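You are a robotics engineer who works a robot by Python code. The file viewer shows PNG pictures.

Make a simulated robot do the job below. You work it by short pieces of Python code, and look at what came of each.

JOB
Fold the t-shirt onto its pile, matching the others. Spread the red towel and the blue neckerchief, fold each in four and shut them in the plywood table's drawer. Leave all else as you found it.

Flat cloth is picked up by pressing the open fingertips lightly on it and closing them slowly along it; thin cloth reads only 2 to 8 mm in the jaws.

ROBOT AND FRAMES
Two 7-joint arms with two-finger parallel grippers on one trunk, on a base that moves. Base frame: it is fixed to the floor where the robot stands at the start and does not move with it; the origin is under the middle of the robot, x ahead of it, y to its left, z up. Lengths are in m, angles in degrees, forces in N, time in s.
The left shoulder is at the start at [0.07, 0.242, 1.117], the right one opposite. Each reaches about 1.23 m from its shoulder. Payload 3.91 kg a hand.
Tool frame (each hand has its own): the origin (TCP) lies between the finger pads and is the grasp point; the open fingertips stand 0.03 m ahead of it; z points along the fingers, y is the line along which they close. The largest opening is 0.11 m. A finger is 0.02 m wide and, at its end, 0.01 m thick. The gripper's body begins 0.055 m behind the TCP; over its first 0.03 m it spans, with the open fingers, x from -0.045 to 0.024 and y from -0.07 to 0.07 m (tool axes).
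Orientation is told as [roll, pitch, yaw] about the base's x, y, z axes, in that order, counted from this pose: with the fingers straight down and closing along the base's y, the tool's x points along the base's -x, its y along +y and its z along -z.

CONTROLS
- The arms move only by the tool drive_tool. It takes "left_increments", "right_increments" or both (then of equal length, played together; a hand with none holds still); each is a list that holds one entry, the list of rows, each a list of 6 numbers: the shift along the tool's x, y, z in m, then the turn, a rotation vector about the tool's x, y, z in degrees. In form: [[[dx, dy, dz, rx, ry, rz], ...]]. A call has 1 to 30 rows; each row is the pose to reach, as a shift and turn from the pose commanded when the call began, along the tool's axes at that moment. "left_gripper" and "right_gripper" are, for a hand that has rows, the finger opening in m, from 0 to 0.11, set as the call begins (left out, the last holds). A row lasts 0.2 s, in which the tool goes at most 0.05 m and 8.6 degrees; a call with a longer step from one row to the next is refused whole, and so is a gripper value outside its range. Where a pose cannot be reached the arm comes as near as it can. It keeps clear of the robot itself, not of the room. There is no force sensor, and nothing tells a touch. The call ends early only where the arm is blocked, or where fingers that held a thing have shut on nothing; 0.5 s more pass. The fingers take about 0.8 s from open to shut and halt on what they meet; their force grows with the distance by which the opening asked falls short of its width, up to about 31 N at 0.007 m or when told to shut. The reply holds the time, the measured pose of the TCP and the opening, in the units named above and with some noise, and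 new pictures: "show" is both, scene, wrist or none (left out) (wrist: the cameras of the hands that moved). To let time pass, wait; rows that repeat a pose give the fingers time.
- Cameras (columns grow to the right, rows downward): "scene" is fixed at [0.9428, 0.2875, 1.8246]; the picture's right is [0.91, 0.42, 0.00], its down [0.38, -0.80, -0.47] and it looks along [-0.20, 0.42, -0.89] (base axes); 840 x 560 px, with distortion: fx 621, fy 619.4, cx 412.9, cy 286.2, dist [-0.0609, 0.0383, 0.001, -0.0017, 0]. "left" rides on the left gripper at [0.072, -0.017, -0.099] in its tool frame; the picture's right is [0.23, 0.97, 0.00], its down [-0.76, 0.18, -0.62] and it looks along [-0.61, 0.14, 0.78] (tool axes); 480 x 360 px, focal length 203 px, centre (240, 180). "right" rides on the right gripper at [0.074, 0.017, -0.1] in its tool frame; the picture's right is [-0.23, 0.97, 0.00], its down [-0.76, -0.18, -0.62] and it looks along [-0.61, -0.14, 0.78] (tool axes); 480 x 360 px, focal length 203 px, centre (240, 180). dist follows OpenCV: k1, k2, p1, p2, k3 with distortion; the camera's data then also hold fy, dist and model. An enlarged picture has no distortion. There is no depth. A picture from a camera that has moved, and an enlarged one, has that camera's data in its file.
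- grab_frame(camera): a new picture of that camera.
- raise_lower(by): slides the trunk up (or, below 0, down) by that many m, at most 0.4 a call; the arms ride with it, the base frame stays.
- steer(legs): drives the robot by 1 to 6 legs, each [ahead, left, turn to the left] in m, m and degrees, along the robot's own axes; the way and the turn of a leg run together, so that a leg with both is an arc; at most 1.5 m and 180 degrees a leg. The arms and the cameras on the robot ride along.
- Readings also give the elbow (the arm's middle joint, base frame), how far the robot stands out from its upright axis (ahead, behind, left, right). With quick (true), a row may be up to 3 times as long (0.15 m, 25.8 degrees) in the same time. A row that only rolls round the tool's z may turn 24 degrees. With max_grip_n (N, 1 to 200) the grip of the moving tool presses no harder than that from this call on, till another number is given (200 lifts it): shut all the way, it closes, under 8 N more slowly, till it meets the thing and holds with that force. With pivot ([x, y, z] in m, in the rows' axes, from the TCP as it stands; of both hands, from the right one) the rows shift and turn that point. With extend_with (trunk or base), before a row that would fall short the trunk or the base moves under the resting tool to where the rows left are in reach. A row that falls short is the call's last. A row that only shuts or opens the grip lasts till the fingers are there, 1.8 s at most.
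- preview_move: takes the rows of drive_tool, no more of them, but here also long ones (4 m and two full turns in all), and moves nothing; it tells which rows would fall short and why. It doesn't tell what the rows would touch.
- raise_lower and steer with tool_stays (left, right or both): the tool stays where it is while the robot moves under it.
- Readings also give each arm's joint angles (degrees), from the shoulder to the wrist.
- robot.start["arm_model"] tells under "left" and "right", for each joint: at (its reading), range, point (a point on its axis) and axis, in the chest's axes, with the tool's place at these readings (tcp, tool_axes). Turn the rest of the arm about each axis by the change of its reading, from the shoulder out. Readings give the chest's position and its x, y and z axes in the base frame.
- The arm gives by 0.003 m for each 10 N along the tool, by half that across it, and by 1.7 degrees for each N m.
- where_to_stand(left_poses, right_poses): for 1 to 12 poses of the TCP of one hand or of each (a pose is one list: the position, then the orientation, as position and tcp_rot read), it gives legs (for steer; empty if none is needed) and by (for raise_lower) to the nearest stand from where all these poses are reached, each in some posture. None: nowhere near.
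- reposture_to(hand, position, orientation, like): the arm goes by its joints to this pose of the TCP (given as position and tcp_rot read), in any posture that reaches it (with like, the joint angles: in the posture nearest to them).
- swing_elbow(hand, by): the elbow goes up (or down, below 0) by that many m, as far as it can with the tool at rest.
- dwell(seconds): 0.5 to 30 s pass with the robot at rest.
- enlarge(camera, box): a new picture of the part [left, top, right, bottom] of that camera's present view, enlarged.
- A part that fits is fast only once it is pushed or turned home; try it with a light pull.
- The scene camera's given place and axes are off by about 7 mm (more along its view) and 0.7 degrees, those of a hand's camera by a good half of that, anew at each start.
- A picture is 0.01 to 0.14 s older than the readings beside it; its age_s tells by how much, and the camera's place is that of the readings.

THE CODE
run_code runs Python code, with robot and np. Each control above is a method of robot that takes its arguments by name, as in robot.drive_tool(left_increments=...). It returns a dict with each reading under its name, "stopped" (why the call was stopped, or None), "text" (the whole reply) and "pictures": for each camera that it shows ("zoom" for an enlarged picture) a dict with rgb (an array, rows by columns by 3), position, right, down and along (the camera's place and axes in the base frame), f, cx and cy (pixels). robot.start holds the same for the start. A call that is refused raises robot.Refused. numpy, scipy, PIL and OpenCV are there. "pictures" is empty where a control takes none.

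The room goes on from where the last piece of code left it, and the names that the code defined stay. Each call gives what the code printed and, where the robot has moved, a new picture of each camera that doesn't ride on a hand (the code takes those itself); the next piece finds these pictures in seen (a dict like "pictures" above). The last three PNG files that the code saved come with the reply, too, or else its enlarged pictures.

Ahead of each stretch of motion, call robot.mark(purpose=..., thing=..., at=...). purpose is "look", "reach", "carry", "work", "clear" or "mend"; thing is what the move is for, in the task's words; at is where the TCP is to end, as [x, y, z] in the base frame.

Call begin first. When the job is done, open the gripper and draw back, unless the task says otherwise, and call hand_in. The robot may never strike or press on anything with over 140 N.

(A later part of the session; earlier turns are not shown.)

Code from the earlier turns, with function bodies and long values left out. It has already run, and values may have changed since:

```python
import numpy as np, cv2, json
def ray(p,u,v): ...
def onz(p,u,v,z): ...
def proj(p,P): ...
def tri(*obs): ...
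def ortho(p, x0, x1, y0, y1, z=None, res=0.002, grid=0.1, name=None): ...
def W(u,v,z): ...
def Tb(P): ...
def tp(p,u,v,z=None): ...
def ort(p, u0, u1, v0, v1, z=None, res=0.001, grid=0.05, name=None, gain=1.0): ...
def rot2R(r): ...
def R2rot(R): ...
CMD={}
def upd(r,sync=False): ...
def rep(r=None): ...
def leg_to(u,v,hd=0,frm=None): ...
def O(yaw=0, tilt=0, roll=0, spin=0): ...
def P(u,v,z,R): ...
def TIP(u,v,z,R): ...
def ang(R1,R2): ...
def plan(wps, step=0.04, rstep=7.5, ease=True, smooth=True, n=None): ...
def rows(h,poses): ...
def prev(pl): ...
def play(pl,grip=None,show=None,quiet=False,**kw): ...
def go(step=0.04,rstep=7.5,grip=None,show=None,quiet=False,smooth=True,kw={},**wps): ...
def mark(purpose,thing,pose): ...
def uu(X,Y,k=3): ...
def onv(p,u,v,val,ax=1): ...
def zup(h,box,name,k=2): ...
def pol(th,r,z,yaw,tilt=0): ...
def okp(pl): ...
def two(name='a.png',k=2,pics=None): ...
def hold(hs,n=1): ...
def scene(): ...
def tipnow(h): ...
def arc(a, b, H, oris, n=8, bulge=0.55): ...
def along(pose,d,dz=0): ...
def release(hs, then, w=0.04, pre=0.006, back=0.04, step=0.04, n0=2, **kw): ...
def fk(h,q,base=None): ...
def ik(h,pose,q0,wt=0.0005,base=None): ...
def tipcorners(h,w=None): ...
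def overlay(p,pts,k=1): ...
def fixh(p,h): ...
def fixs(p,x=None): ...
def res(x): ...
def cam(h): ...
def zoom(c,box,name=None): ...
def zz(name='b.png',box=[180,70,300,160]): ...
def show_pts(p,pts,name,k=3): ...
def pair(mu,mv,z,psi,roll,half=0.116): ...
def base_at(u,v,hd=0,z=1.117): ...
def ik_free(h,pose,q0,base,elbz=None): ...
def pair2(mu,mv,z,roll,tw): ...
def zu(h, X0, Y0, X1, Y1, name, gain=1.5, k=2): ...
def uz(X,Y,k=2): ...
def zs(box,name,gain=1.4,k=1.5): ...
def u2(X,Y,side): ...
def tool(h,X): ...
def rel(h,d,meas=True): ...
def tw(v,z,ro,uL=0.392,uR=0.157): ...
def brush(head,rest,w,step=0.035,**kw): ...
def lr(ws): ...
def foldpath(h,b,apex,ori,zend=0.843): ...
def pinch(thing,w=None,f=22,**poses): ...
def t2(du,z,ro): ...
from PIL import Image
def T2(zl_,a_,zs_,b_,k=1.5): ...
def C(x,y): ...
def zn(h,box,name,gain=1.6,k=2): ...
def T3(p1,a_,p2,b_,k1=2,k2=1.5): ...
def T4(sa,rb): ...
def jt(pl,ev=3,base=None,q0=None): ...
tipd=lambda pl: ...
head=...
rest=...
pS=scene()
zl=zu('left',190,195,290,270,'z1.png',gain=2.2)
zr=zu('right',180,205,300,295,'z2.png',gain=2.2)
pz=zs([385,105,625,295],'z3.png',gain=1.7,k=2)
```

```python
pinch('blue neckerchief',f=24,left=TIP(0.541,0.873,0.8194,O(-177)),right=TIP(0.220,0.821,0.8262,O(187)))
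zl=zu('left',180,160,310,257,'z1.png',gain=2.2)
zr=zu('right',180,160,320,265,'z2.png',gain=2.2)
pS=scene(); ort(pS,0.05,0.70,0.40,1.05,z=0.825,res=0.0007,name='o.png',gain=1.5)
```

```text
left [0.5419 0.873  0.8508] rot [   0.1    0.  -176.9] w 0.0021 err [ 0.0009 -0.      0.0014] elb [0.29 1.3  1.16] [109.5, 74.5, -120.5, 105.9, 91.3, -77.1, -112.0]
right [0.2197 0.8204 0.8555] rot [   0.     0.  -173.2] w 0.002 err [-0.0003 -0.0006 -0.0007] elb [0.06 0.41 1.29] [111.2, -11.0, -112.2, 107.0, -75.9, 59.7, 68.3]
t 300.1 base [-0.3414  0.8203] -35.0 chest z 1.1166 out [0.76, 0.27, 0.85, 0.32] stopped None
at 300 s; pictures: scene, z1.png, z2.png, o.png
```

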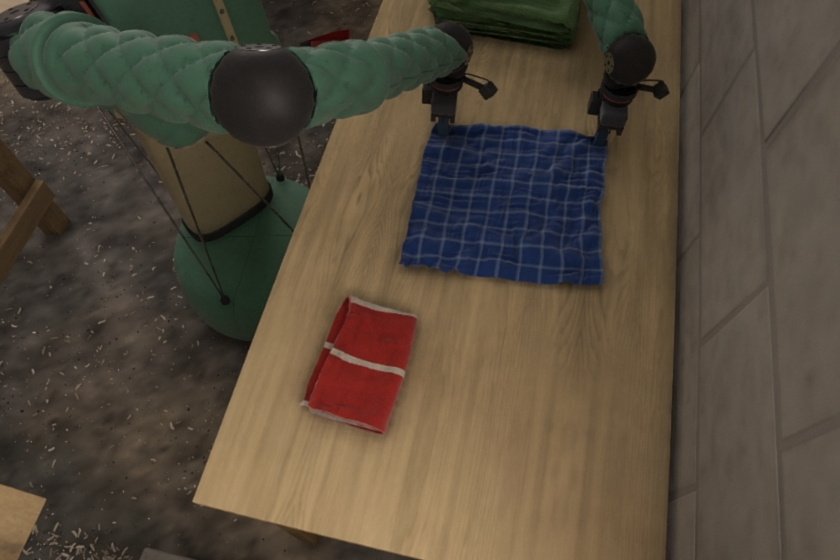

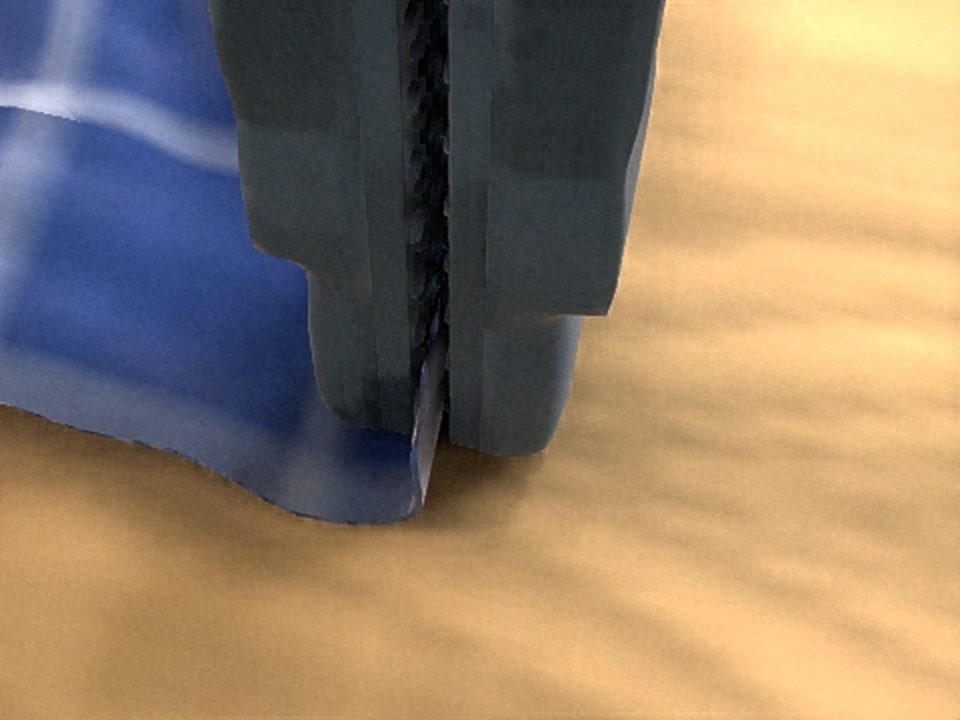

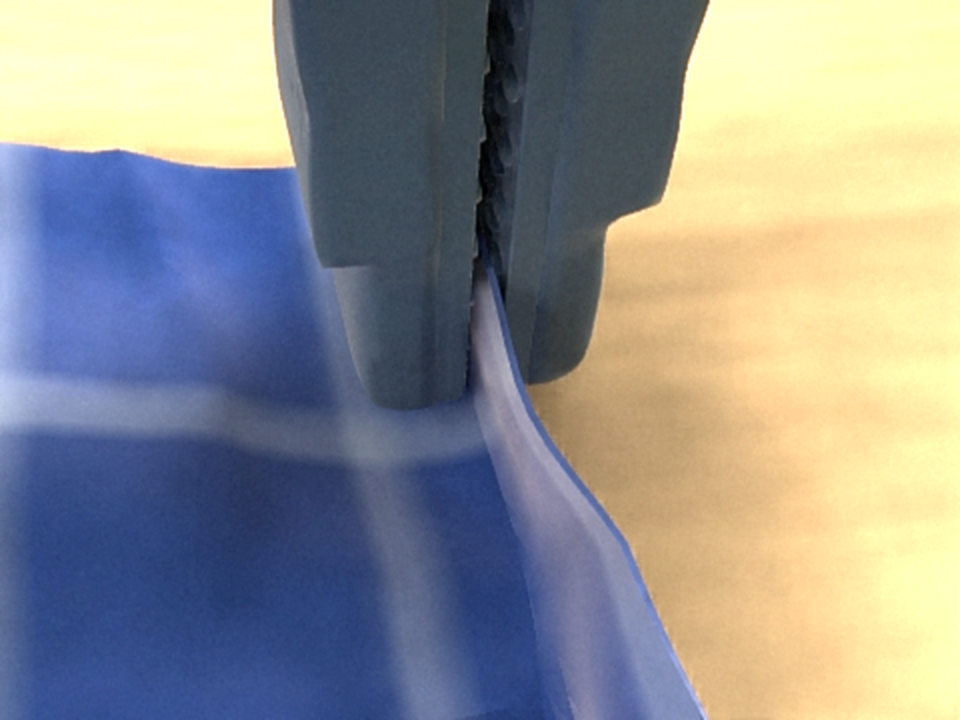

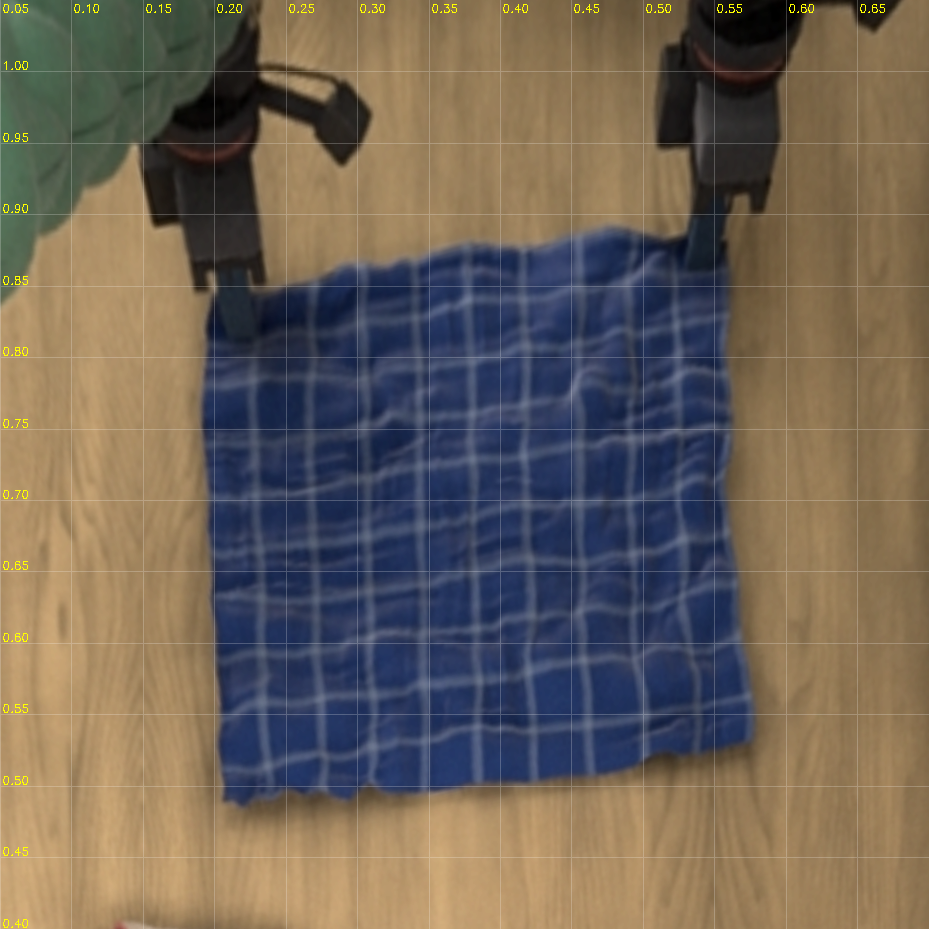

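```python
Lw=foldpath('left',(0.560,0.557),0.145,lambda s:O(-177+3*s,0,-33*s),zend=0.842)
Rw=foldpath('right',(0.224,0.517),0.145,lambda s:O(187,0,-33*s),zend=0.842)
plall=plan({'left':Lw,'right':Rw},step=0.028)
print(okp(plall))
pl=plan({'left':Lw[:-1],'right':Rw[:-1]},step=0.028)
print(tipd(pl))
mark('work','blue neckerchief',Rw[-1])
play(pl,grip=0.0,max_grip_n=24)
pS=scene(); ort(pS,0.05,0.70,0.35,1.0,z=0.825,res=0.0007,name='o.png',gain=1.5)
pics=two()
```

```text
PREVIEW 17 rows: every row is in reach
True
[0.326, 0.326, 0.327, 0.328, 0.329, 0.329, 0.33, 0.331, 0.332, 0.333, 0.334, 0.335, 0.336, 0.336]
left [0.5585 0.596  0.9268] rot [ -24.6   -0.1 -175. ] w 0.0021 err [0.0004 0.001  0.0001] elb [0.38 0.97 1.24] [108.1, 37.3, -120.2, 82.2, 102.3, -97.6, -100.9]
right [0.224  0.5539 0.9269] rot [ -24.4   -0.1 -172.9] w 0.0018 err [-0.0009  0.0007  0.0002] elb [-0.12  0.14  1.22] [103.0, 24.2, -105.8, 110.8, -62.4, 60.9, 34.4]
t 303.4 base [-0.3414  0.8203] -35.0 chest z 1.1164 out [0.98, 0.27, 0.65, 0.51] stopped None
at 304 s; pictures: scene, o.png, a.png
```

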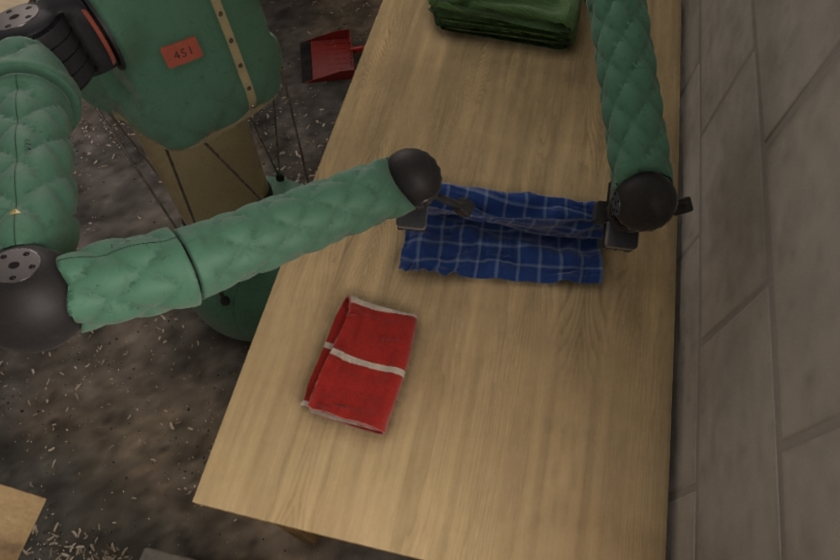

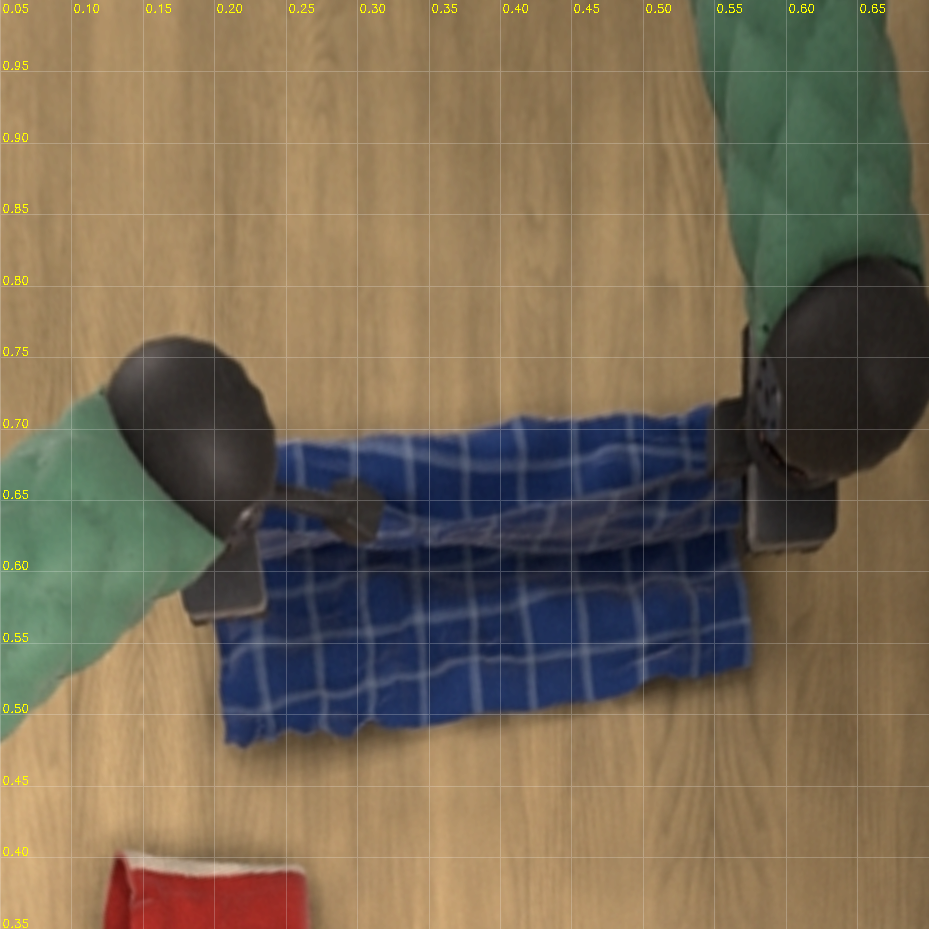

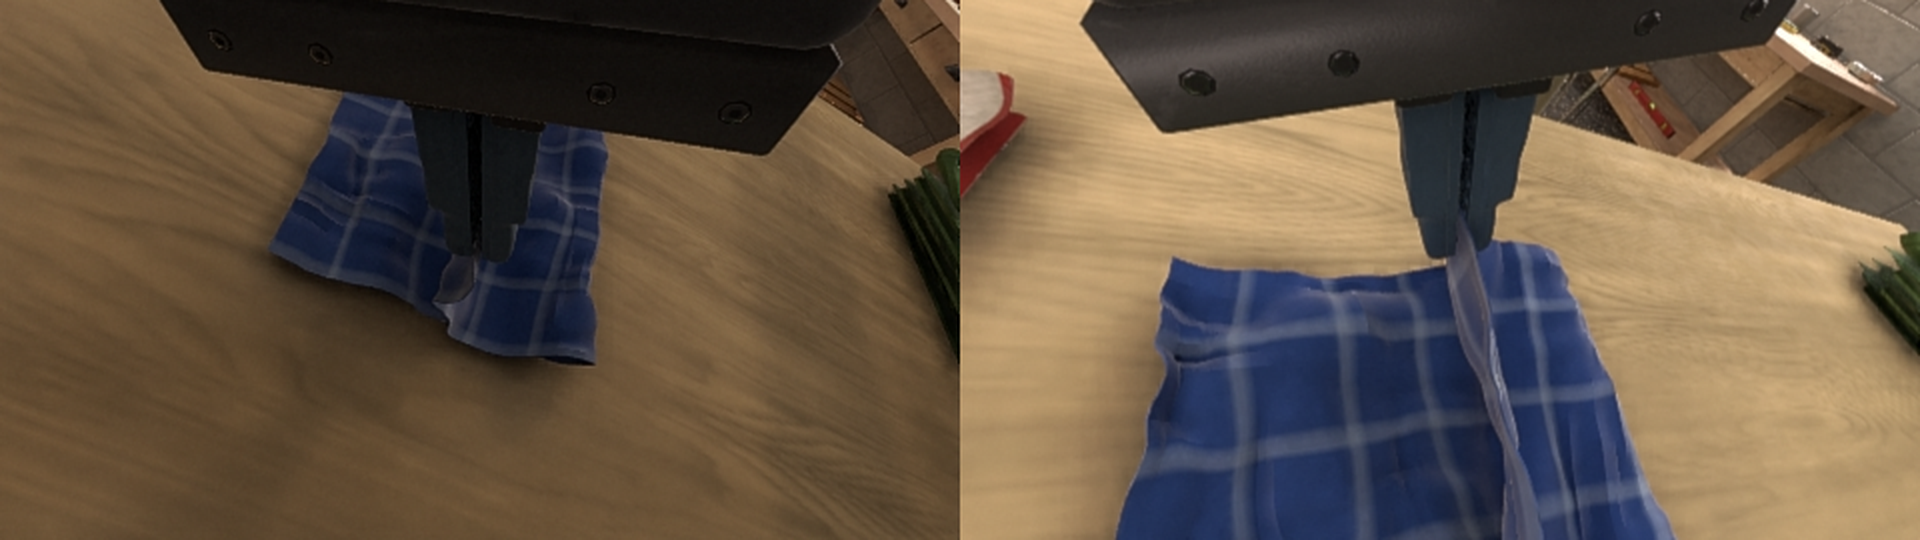

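```python
Lw=[TIP(0.560,0.572,0.862,O(-173,0,-31)),TIP(0.561,0.557,0.838,O(-172,0,-35))]
Rw=[TIP(0.223,0.522,0.862,O(188,0,-31)),TIP(0.222,0.504,0.838,O(188,0,-35))]
pl=plan({'left':Lw,'right':Rw},step=0.022)
assert okp(pl)
mark('work','blue neckerchief',Rw[-1])
play(pl)
pS=scene(); ort(pS,0.05,0.70,0.35,1.0,z=0.827,res=0.0007,name='o.png',gain=1.5)
pics=two()
```

```text
PREVIEW 6 rows: every row is in reach
left [0.5641 0.5401 0.8628] rot [ -34.8    0.1 -171.9] w 0.0021 err [0.0007 0.0001 0.0002] elb [0.38 0.87 1.2 ] [101.9, 26.7, -123.1, 69.5, 104.0, -102.4, -100.5]
right [0.2238 0.4871 0.863 ] rot [ -34.8   -0.1 -172.2] w 0.0018 err [-0.0006  0.0001  0.0004] elb [-0.17  0.1   1.14] [93.7, 30.7, -104.3, 106.2, -57.7, 61.2, 20.2]
t 306.1 base [-0.3414  0.8203] -35.0 chest z 1.1162 out [1.04, 0.27, 0.56, 0.57] stopped None
at 306 s; pictures: scene, o.png, a.png
```

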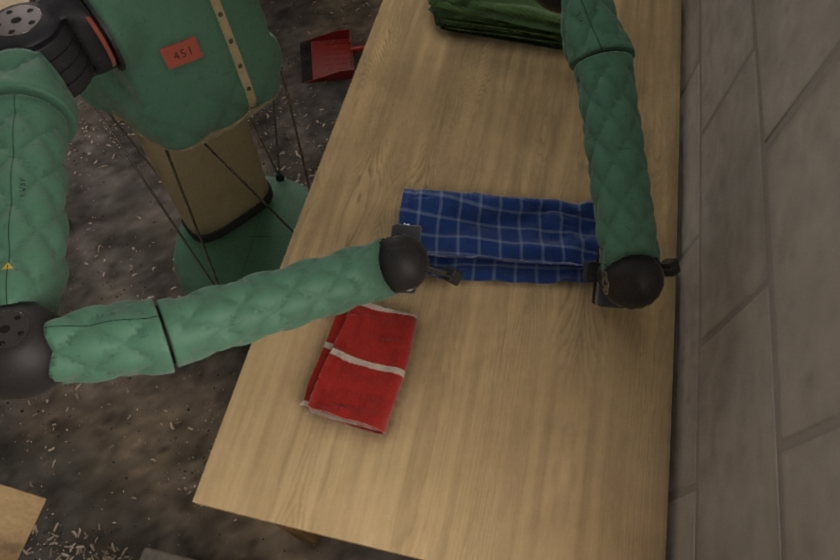

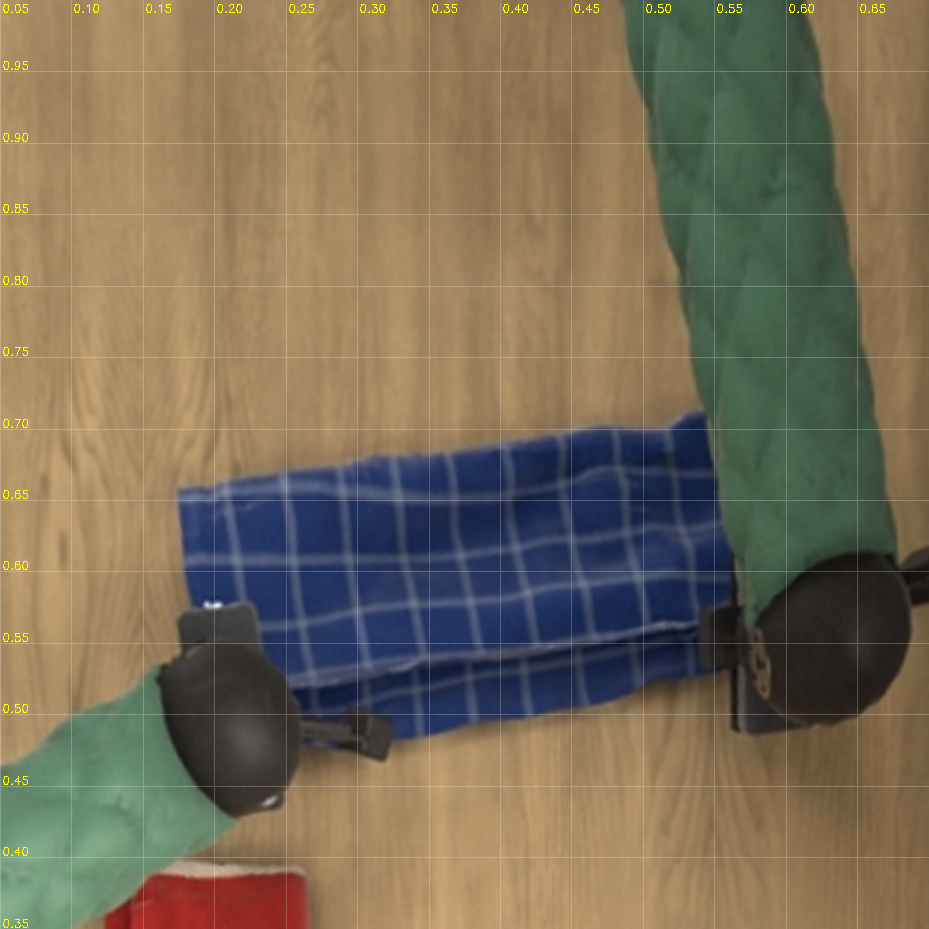

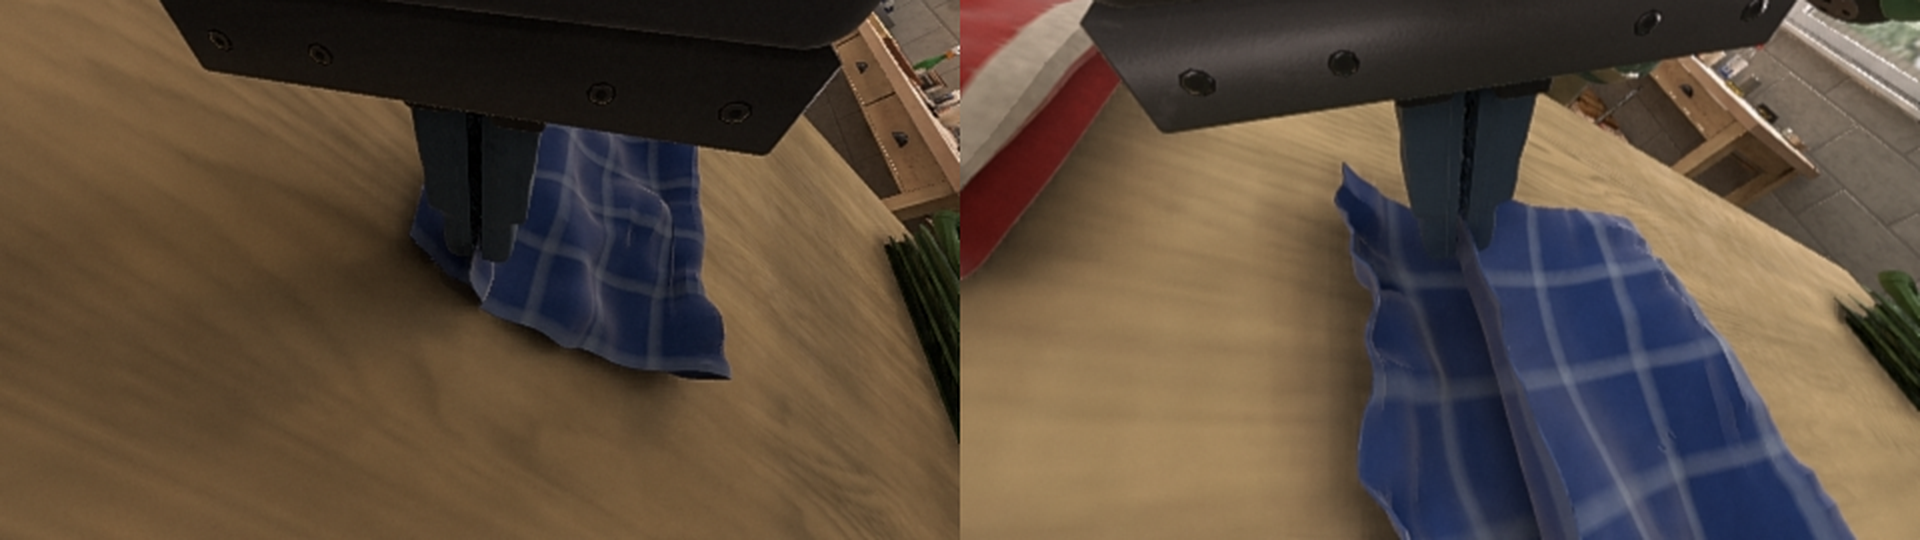

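```python
for z in (0.823,0.83):
    print(z,'NR',np.round(tp(pics[1],*u2(1343,163,'r'),z),4),'R hem',[np.round(tp(pics[1],*u2(x,y,'r'),z)[:2],3) for x,y in [(1336,203),(1372,285),(1373,392),(1359,478)]],'FR',np.round(tp(pics[0],*u2(411,236,'l'),z),4))
zl=zu('left',190,170,310,260,'z1.png',gain=2.4)
zr=zu('right',170,150,330,270,'z2.png',gain=2.2)
pz=zs([385,170,625,310],'z3.png',gain=1.7,k=2)
```

```text
0.823 NR [0.1897 0.4654 0.823 ] R hem [array([0.211, 0.464]), array([0.24 , 0.478]), array([0.273, 0.479]), array([0.292, 0.475])] FR [0.5709 0.5377 0.823 ]
0.83 NR [0.1972 0.4628 0.83  ] R hem [array([0.217, 0.461]), array([0.245, 0.475]), array([0.275, 0.475]), array([0.293, 0.472])] FR [0.5748 0.5361 0.83  ]
at 306 s; pictures: z1.png, z2.png, z3.png
```

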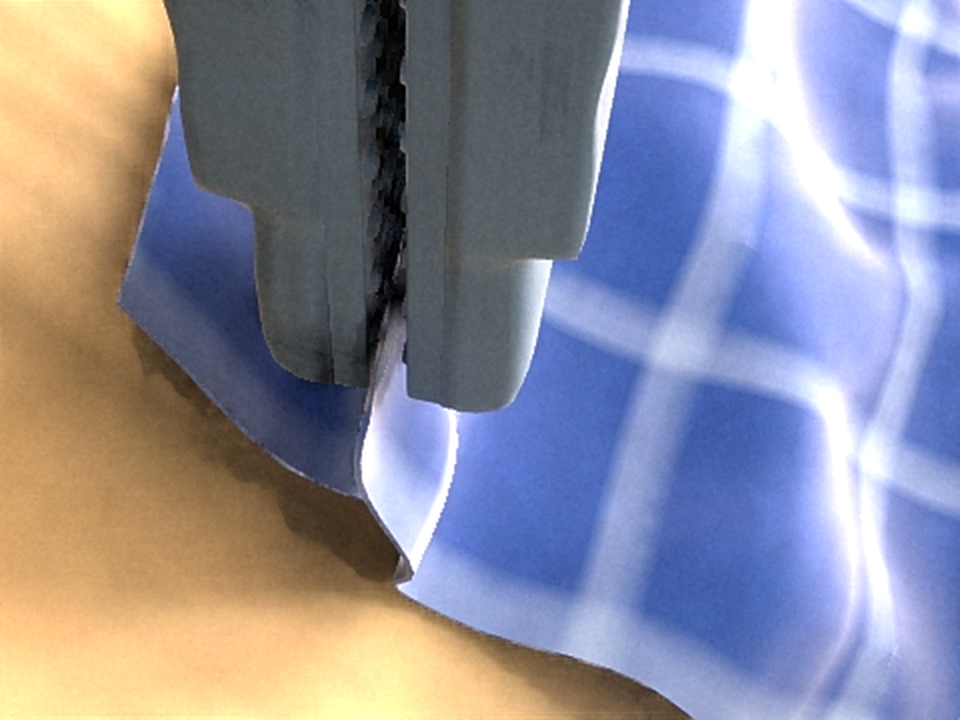

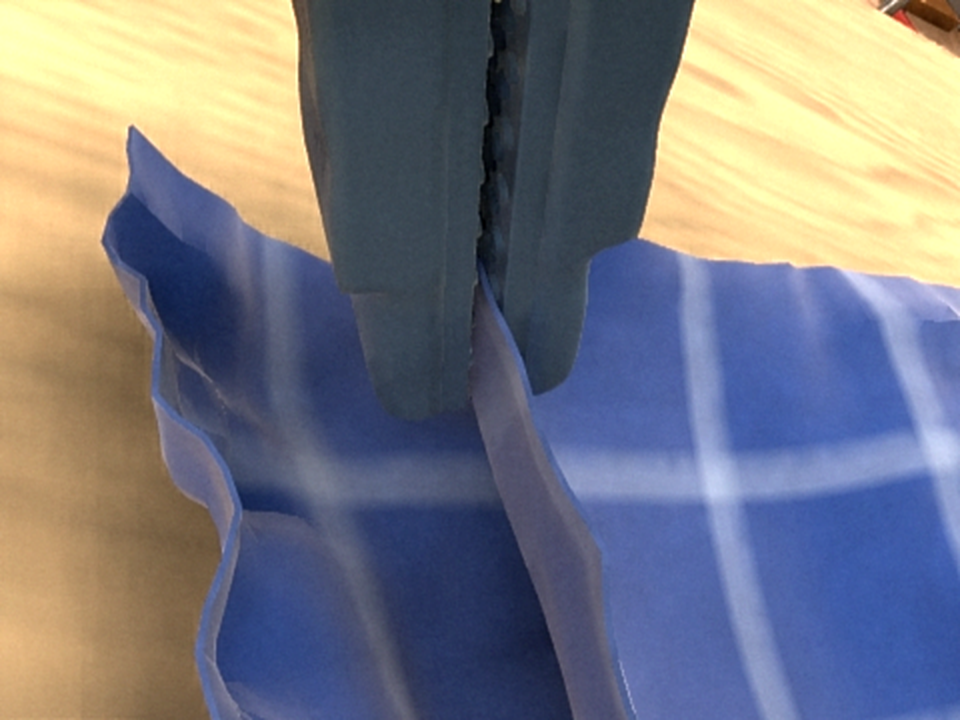

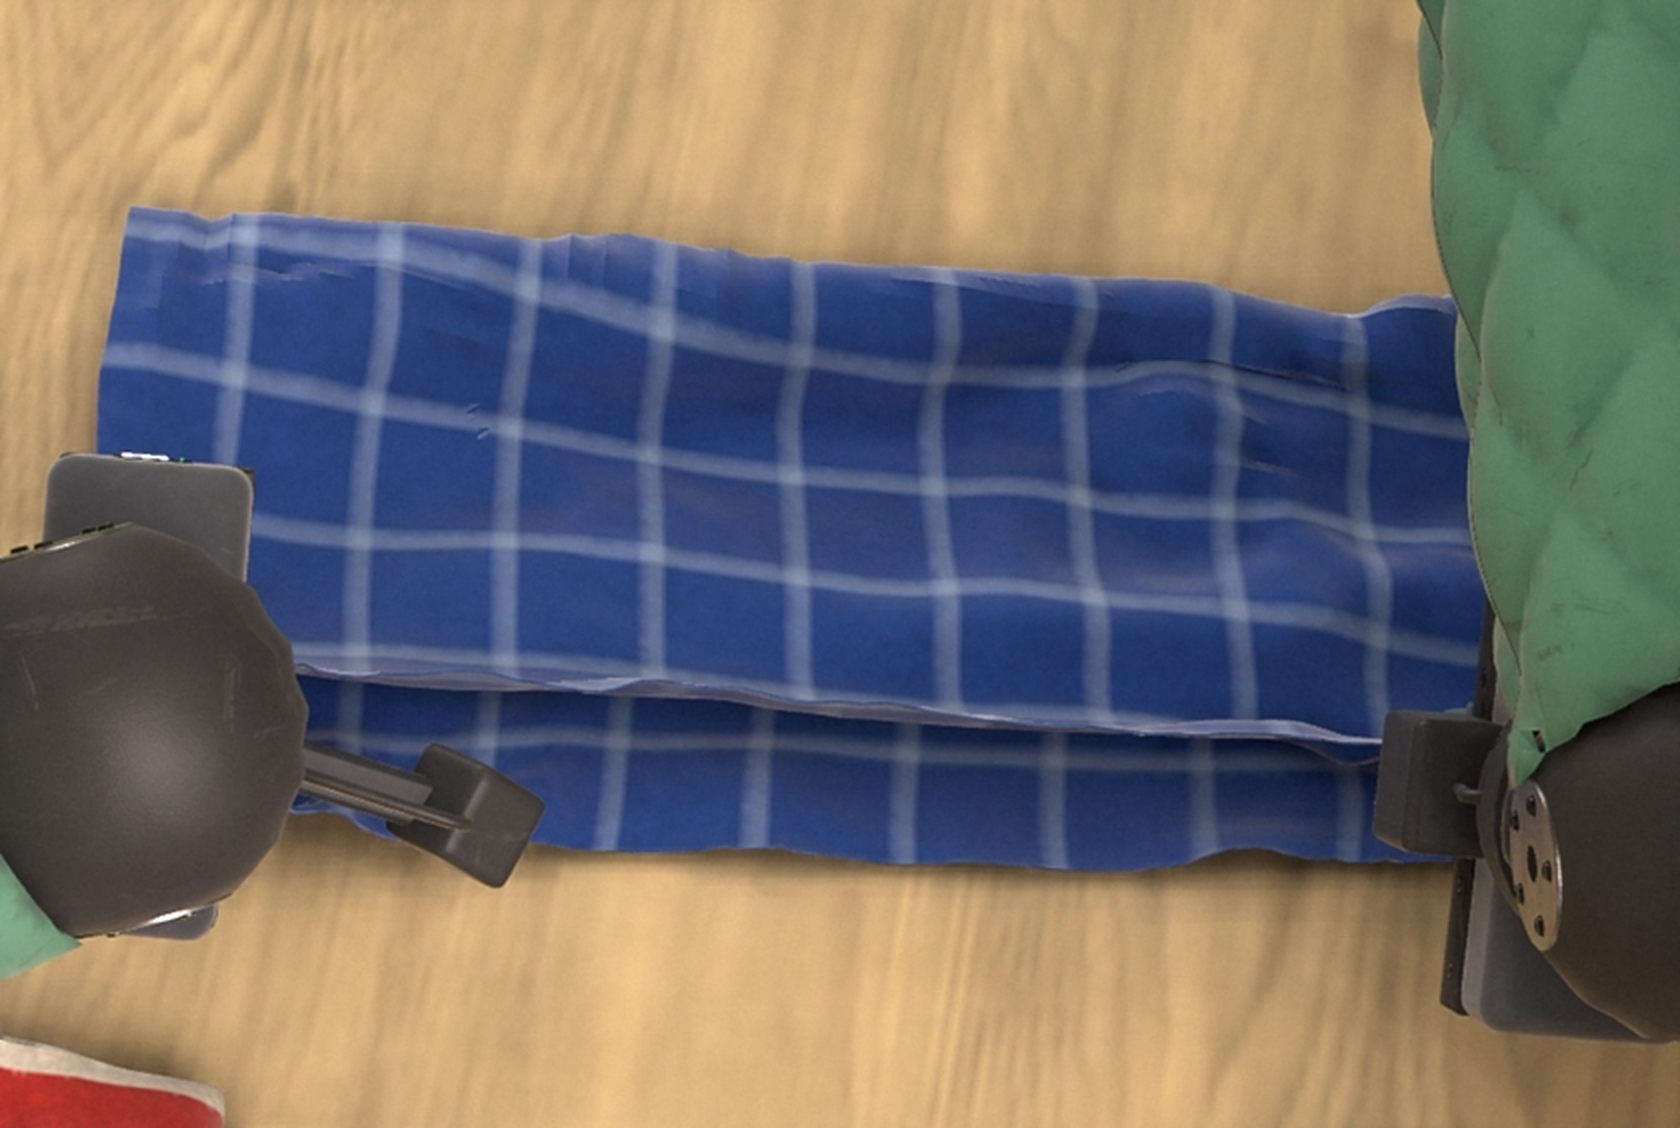

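```python
pts={}
for nm,a_,b_ in [('2,u2',(1570,375),(358,540)),('3,u2',(1642,360),(372,402)),('4,u2',(1710,348),(390,255)),('3,u1',(1613,268),(235,372)),('4,u1',(1655,265),(245,238)),('2,u3',(1620,490),(505,541)),('3,u3',(1690,472),(512,428)),('4,u3',(1768,452),(530,290))]:
    r=tri((pics[1],)+tuple(u2(*a_,'r')),(pz,b_[0]/2,b_[1]/2)); pts[nm]=Tb(r[0]); print(nm,np.round(pts[nm],4),r[1])
pR=cam('right');Image.fromarray(np.clip(np.rot90(pR['rgb'],2)*2.0,0,255).astype(np.uint8)).crop((180,150,460,360)).resize((1400,1050),Image.BICUBIC).save('a.png')
```

```text
2,u2 [0.2606 0.567  0.8202] [0.0002, 0.0002]
3,u2 [0.2552 0.6052 0.8306] [0.0008, 0.0008]
4,u2 [0.2504 0.646  0.8429] [0.0014, 0.0014]
3,u1 [0.2169 0.5986 0.8402] [0.0019, 0.0019]
4,u1 [0.2078 0.641  0.8418] [0.004, 0.004]
2,u3 [0.2986 0.5774 0.8182] [0.0013, 0.0013]
3,u3 [0.2949 0.6068 0.8294] [0.0003, 0.0003]
4,u3 [0.2916 0.6428 0.8442] [0.0005, 0.0005]
at 306 s; pictures: a.png
```

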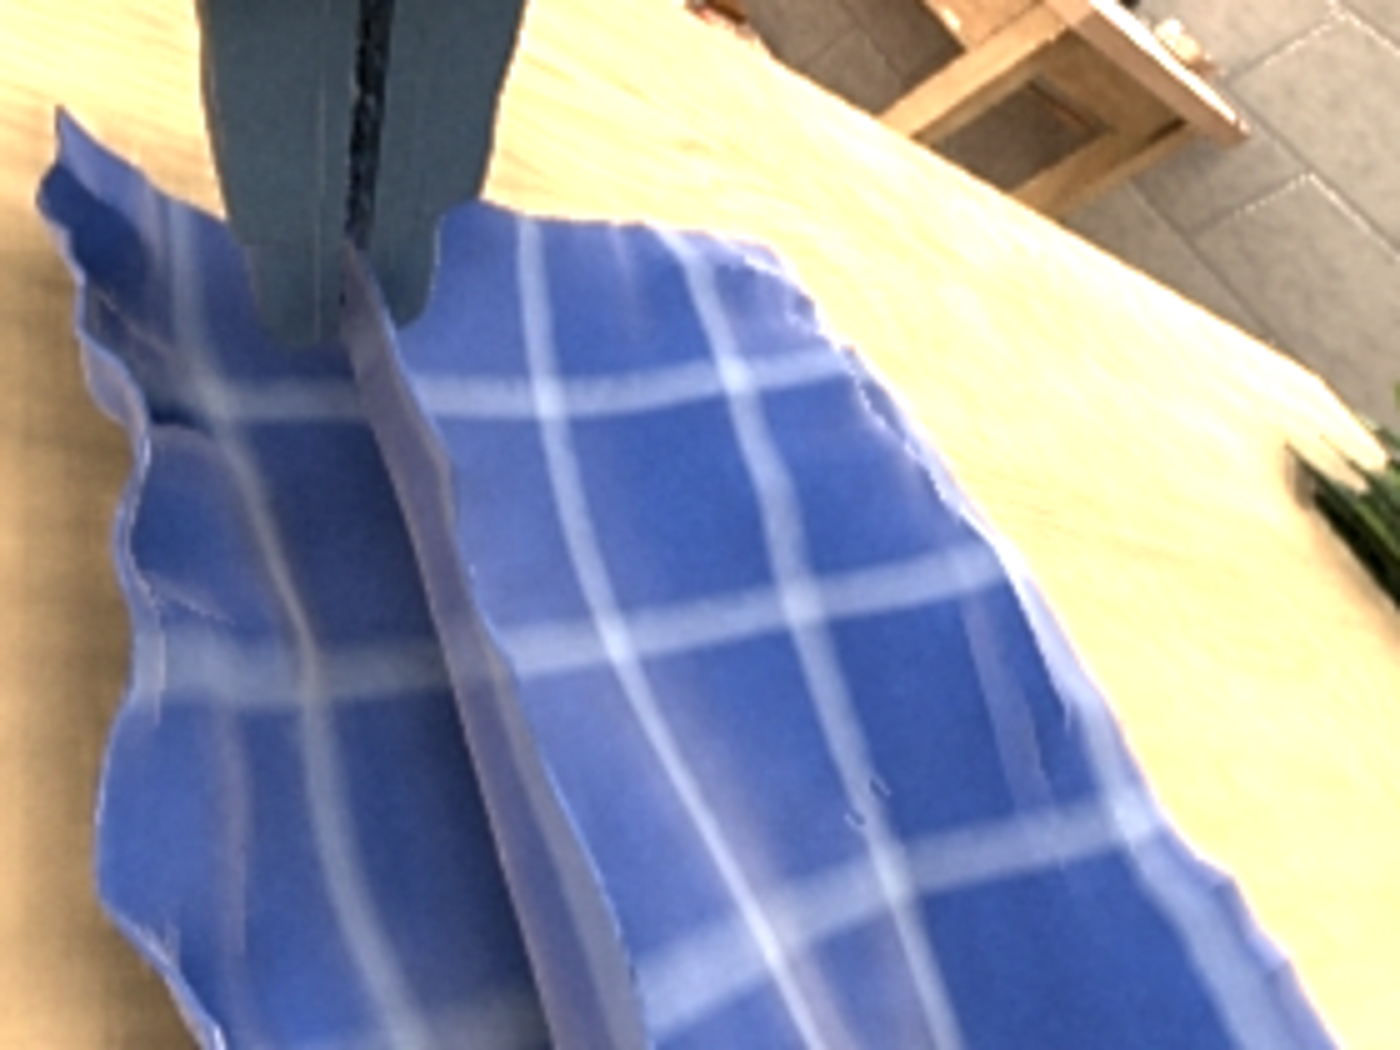

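```python
Lw=[TIP(0.561,0.556,0.841,O(-172,0,-35)),TIP(0.561,0.555,0.838,O(-172,0,-35))]
Rw=[TIP(0.220,0.492,0.850,O(189,0,-35)),TIP(0.218,0.482,0.842,O(190,0,-36))]
pl=plan({'left':Lw,'right':Rw},step=0.012)
assert okp(pl)
mark('work','blue neckerchief',Rw[-1])
play(pl)
pS=scene(); ort(pS,0.05,0.70,0.35,1.0,z=0.83,res=0.0007,name='o.png',gain=1.5)
pics=two()
```

```text
PREVIEW 4 rows: every row is in reach
left [0.5638 0.5376 0.8628] rot [ -34.8    0.  -171.9] w 0.0021 err [ 0.0004 -0.0004  0.0002] elb [0.38 0.87 1.2 ] [101.8, 26.5, -123.0, 69.3, 104.0, -102.5, -100.5]
right [0.2218 0.4643 0.8661] rot [ -36.1   -0.1 -170. ] w 0.0018 err [ 0.0008 -0.0003 -0.0002] elb [-0.18  0.09  1.13] [92.8, 32.2, -103.1, 104.7, -55.8, 64.4, 15.6]
t 307.1 base [-0.3414  0.8203] -35.0 chest z 1.1162 out [1.04, 0.27, 0.56, 0.58] stopped None
at 307 s; pictures: scene, o.png, a.png
```

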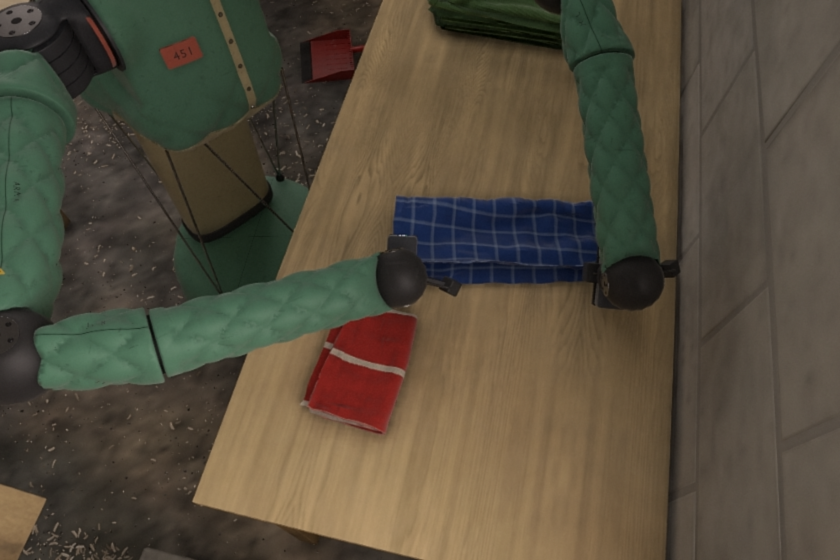

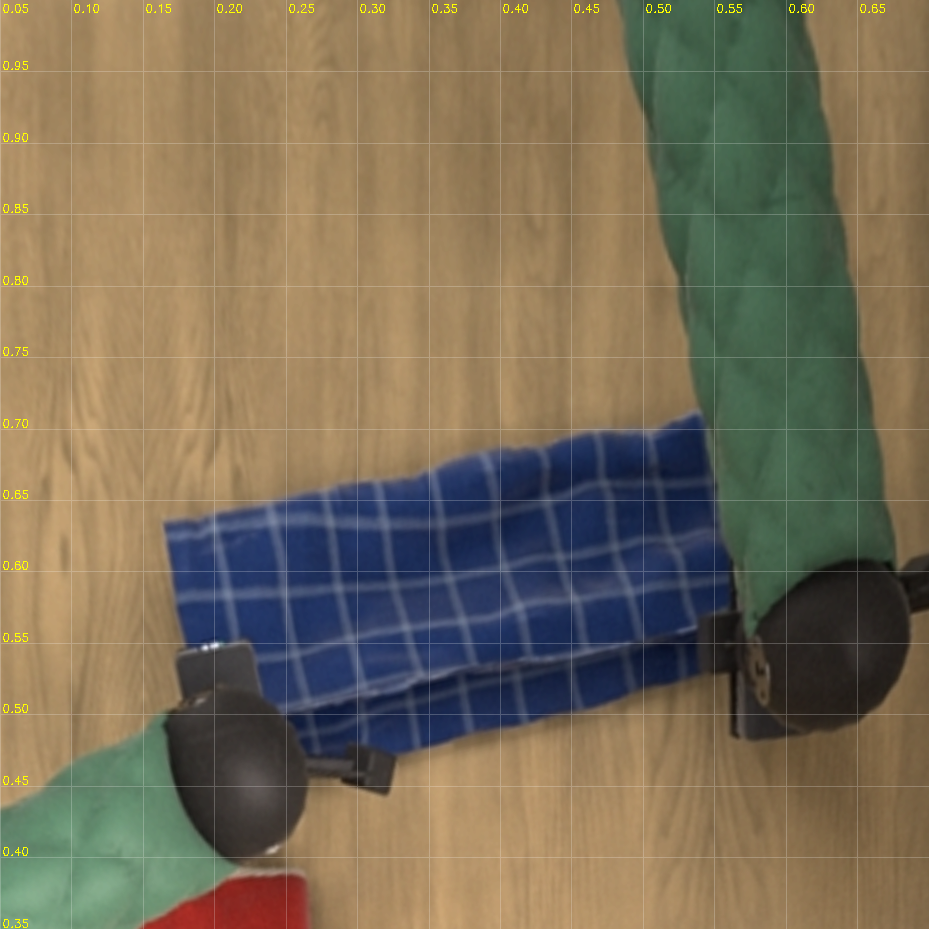

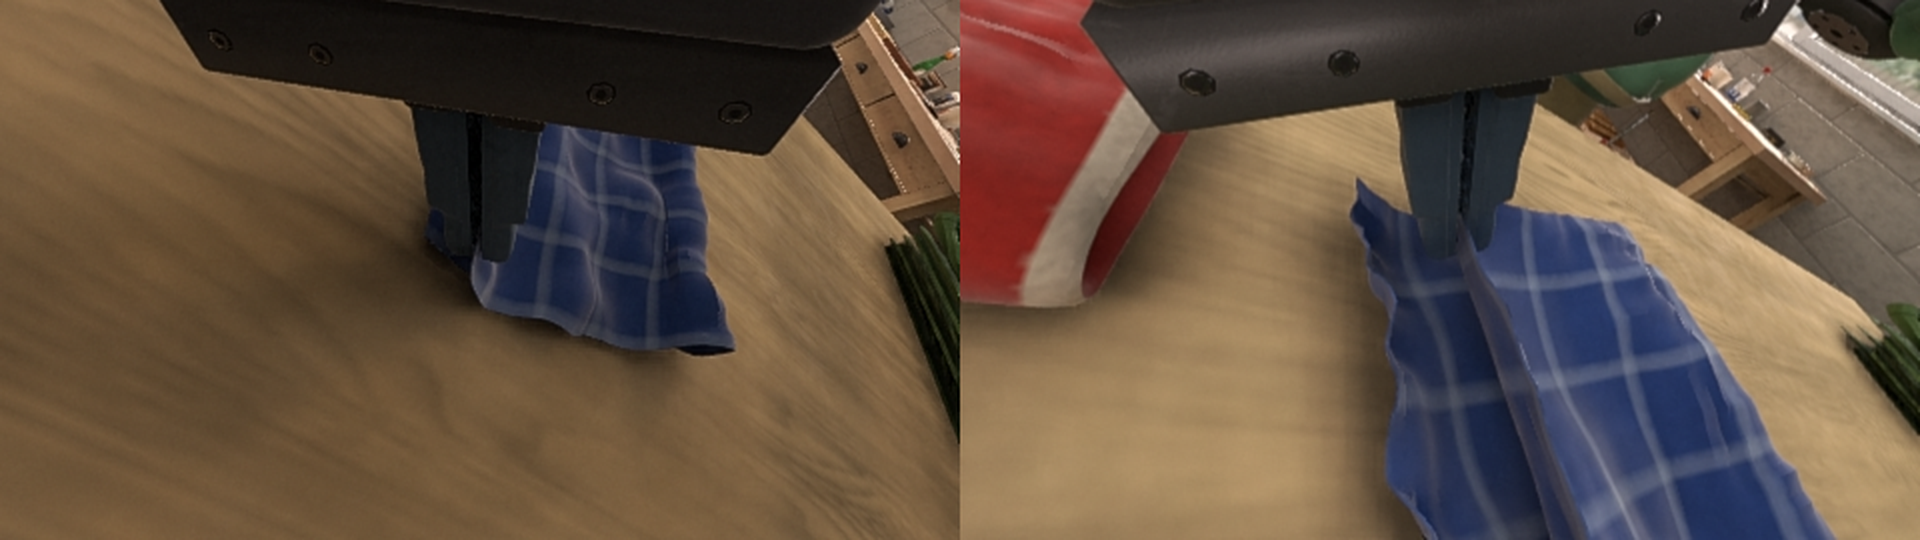

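```python
print('NR',np.round(tp(pics[1],*u2(1357,178,'r'),0.83),4),'FR',np.round(tp(pics[0],*u2(426,238,'l'),0.83),4))
head={'left':[CMD['left'],TIP(0.562,0.551,0.839,O(-172,0,-31))],
      'right':[CMD['right'],TIP(0.219,0.478,0.842,O(190,0,-32))]}
rest=lr([(TIP(0.569,0.512,0.836,O(-170,0,-8)),TIP(0.226,0.440,0.838,O(190,0,-8))),
         (TIP(0.570,0.508,0.868,O(-165,0,0)),TIP(0.232,0.437,0.872,O(188,0,0))),
         (TIP(0.560,0.600,0.92,O(-135)),TIP(0.31,0.49,0.93,O(172)))])
mark('clear','blue neckerchief',rest['right'][-1])
brush(head,rest,0.032,step=0.035)
pS=scene(); ort(pS,0.05,0.70,0.35,1.0,z=0.83,res=0.0007,name='o.png',gain=1.5)
pics=two()
```

```text
NR [0.198 0.447 0.83 ] FR [0.5717 0.539  0.83  ]
PREVIEW 12 rows: every row is in reach
left [0.5606 0.5998 0.9497] rot [   0.     0.2 -135. ] w 0.0321 err [ 0.0006 -0.0002 -0.0003] elb [0.38 1.07 1.24] [109.7, 47.1, -115.6, 90.3, 102.8, -79.0, -60.9]
right [0.3099 0.4898 0.9601] rot [ -0.1   0.  172. ] w 0.0318 err [-0.0001 -0.0002  0.0001] elb [-0.08  0.2   1.3 ] [111.2, 16.1, -111.0, 100.0, -72.2, 72.3, 50.4]
t 310.7 base [-0.3414  0.8203] -35.0 chest z 1.1163 out [0.92, 0.27, 0.72, 0.44] stopped None
at 311 s; pictures: scene, o.png, a.png
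```

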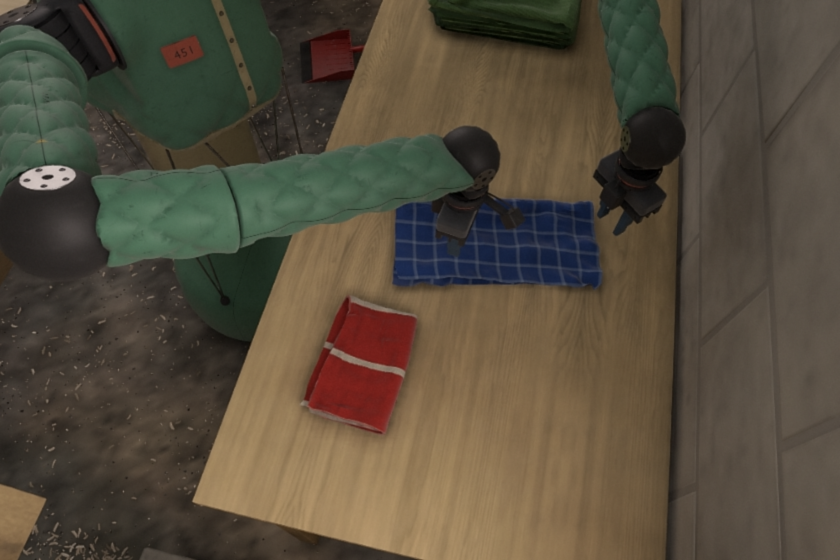

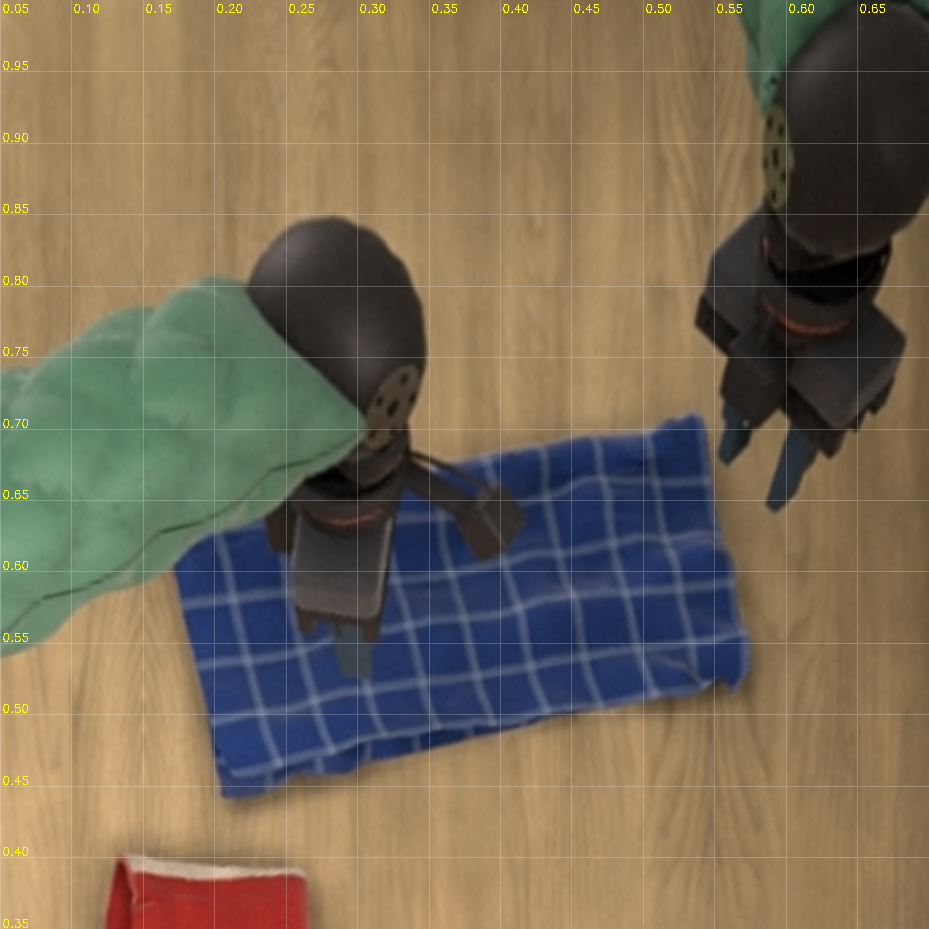

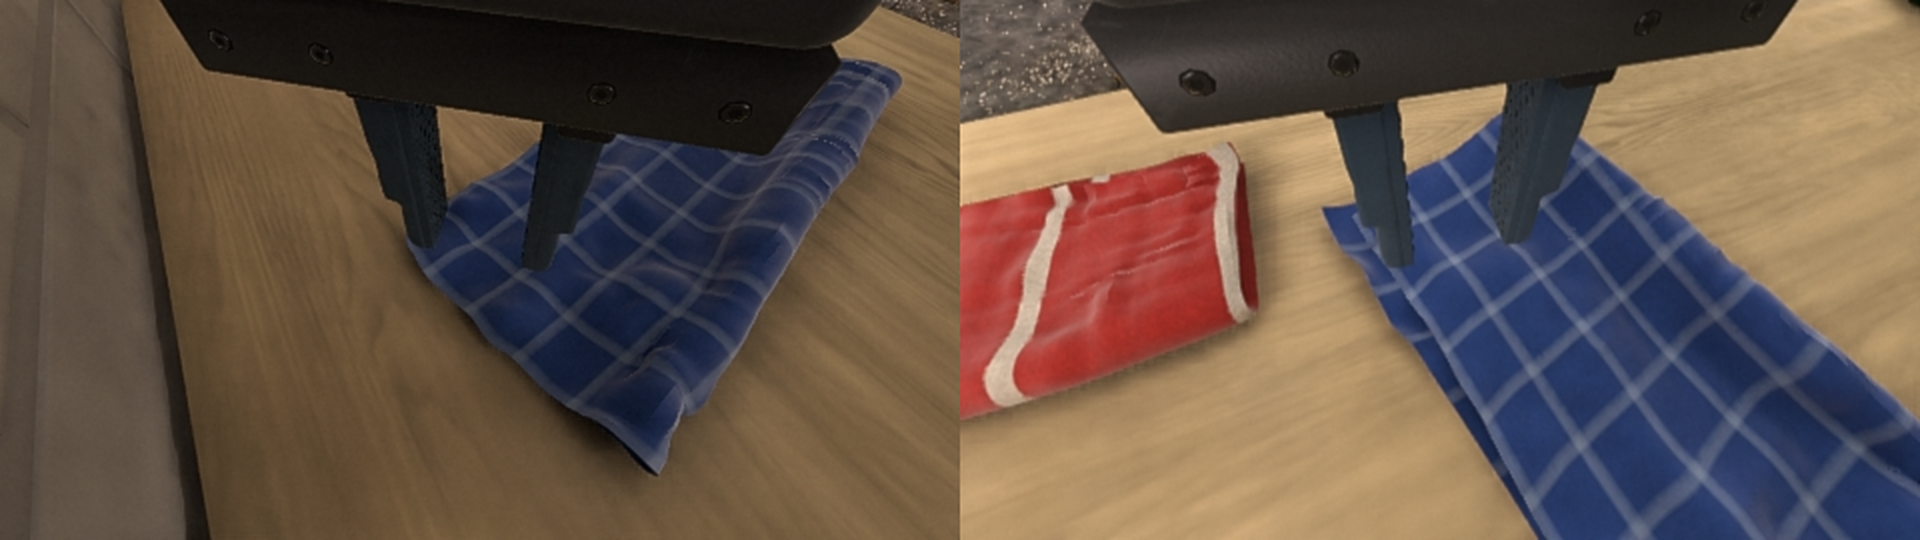

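```python
Lw=[TIP(0.545,0.665,0.905,O(-100)),TIP(0.531,0.684,0.868,O(-79,2))]
Rw=[TIP(0.47,0.52,0.915,O(130)),TIP(0.558,0.553,0.868,O(101,2))]
pl=plan({'left':Lw,'right':Rw},step=0.036)
ok=okp(pl)
if ok:
    mark('reach','blue neckerchief',Rw[-1])
    play(pl,grip=0.046)
    zl=zu('left',170,160,330,280,'z1.png',gain=2.2)
    zr=zu('right',170,160,330,280,'z2.png',gain=2.2)
    pics=two()
```

```text
PREVIEW 11 rows: every row is in reach
left [0.5316 0.686  0.8976] rot [ -0.1  -1.9 -78.9] w 0.0461 err [ 0.0008  0.0009 -0.0004] elb [0.36 1.15 1.22] [111.5, 56.5, -121.0, 101.0, 99.0, -73.2, -3.7]
right [0.5588 0.552  0.8976] rot [  0.1  -2.  101.2] w 0.0458 err [ 0.0006  0.     -0.0004] elb [0.08 0.4  1.2 ] [101.3, -11.5, -116.0, 51.1, -61.2, 75.2, 100.1]
t 313.8 base [-0.3414  0.8203] -35.0 chest z 1.1161 out [0.96, 0.27, 0.78, 0.32] stopped None
at 314 s; pictures: scene, z1.png, z2.png, a.png
```

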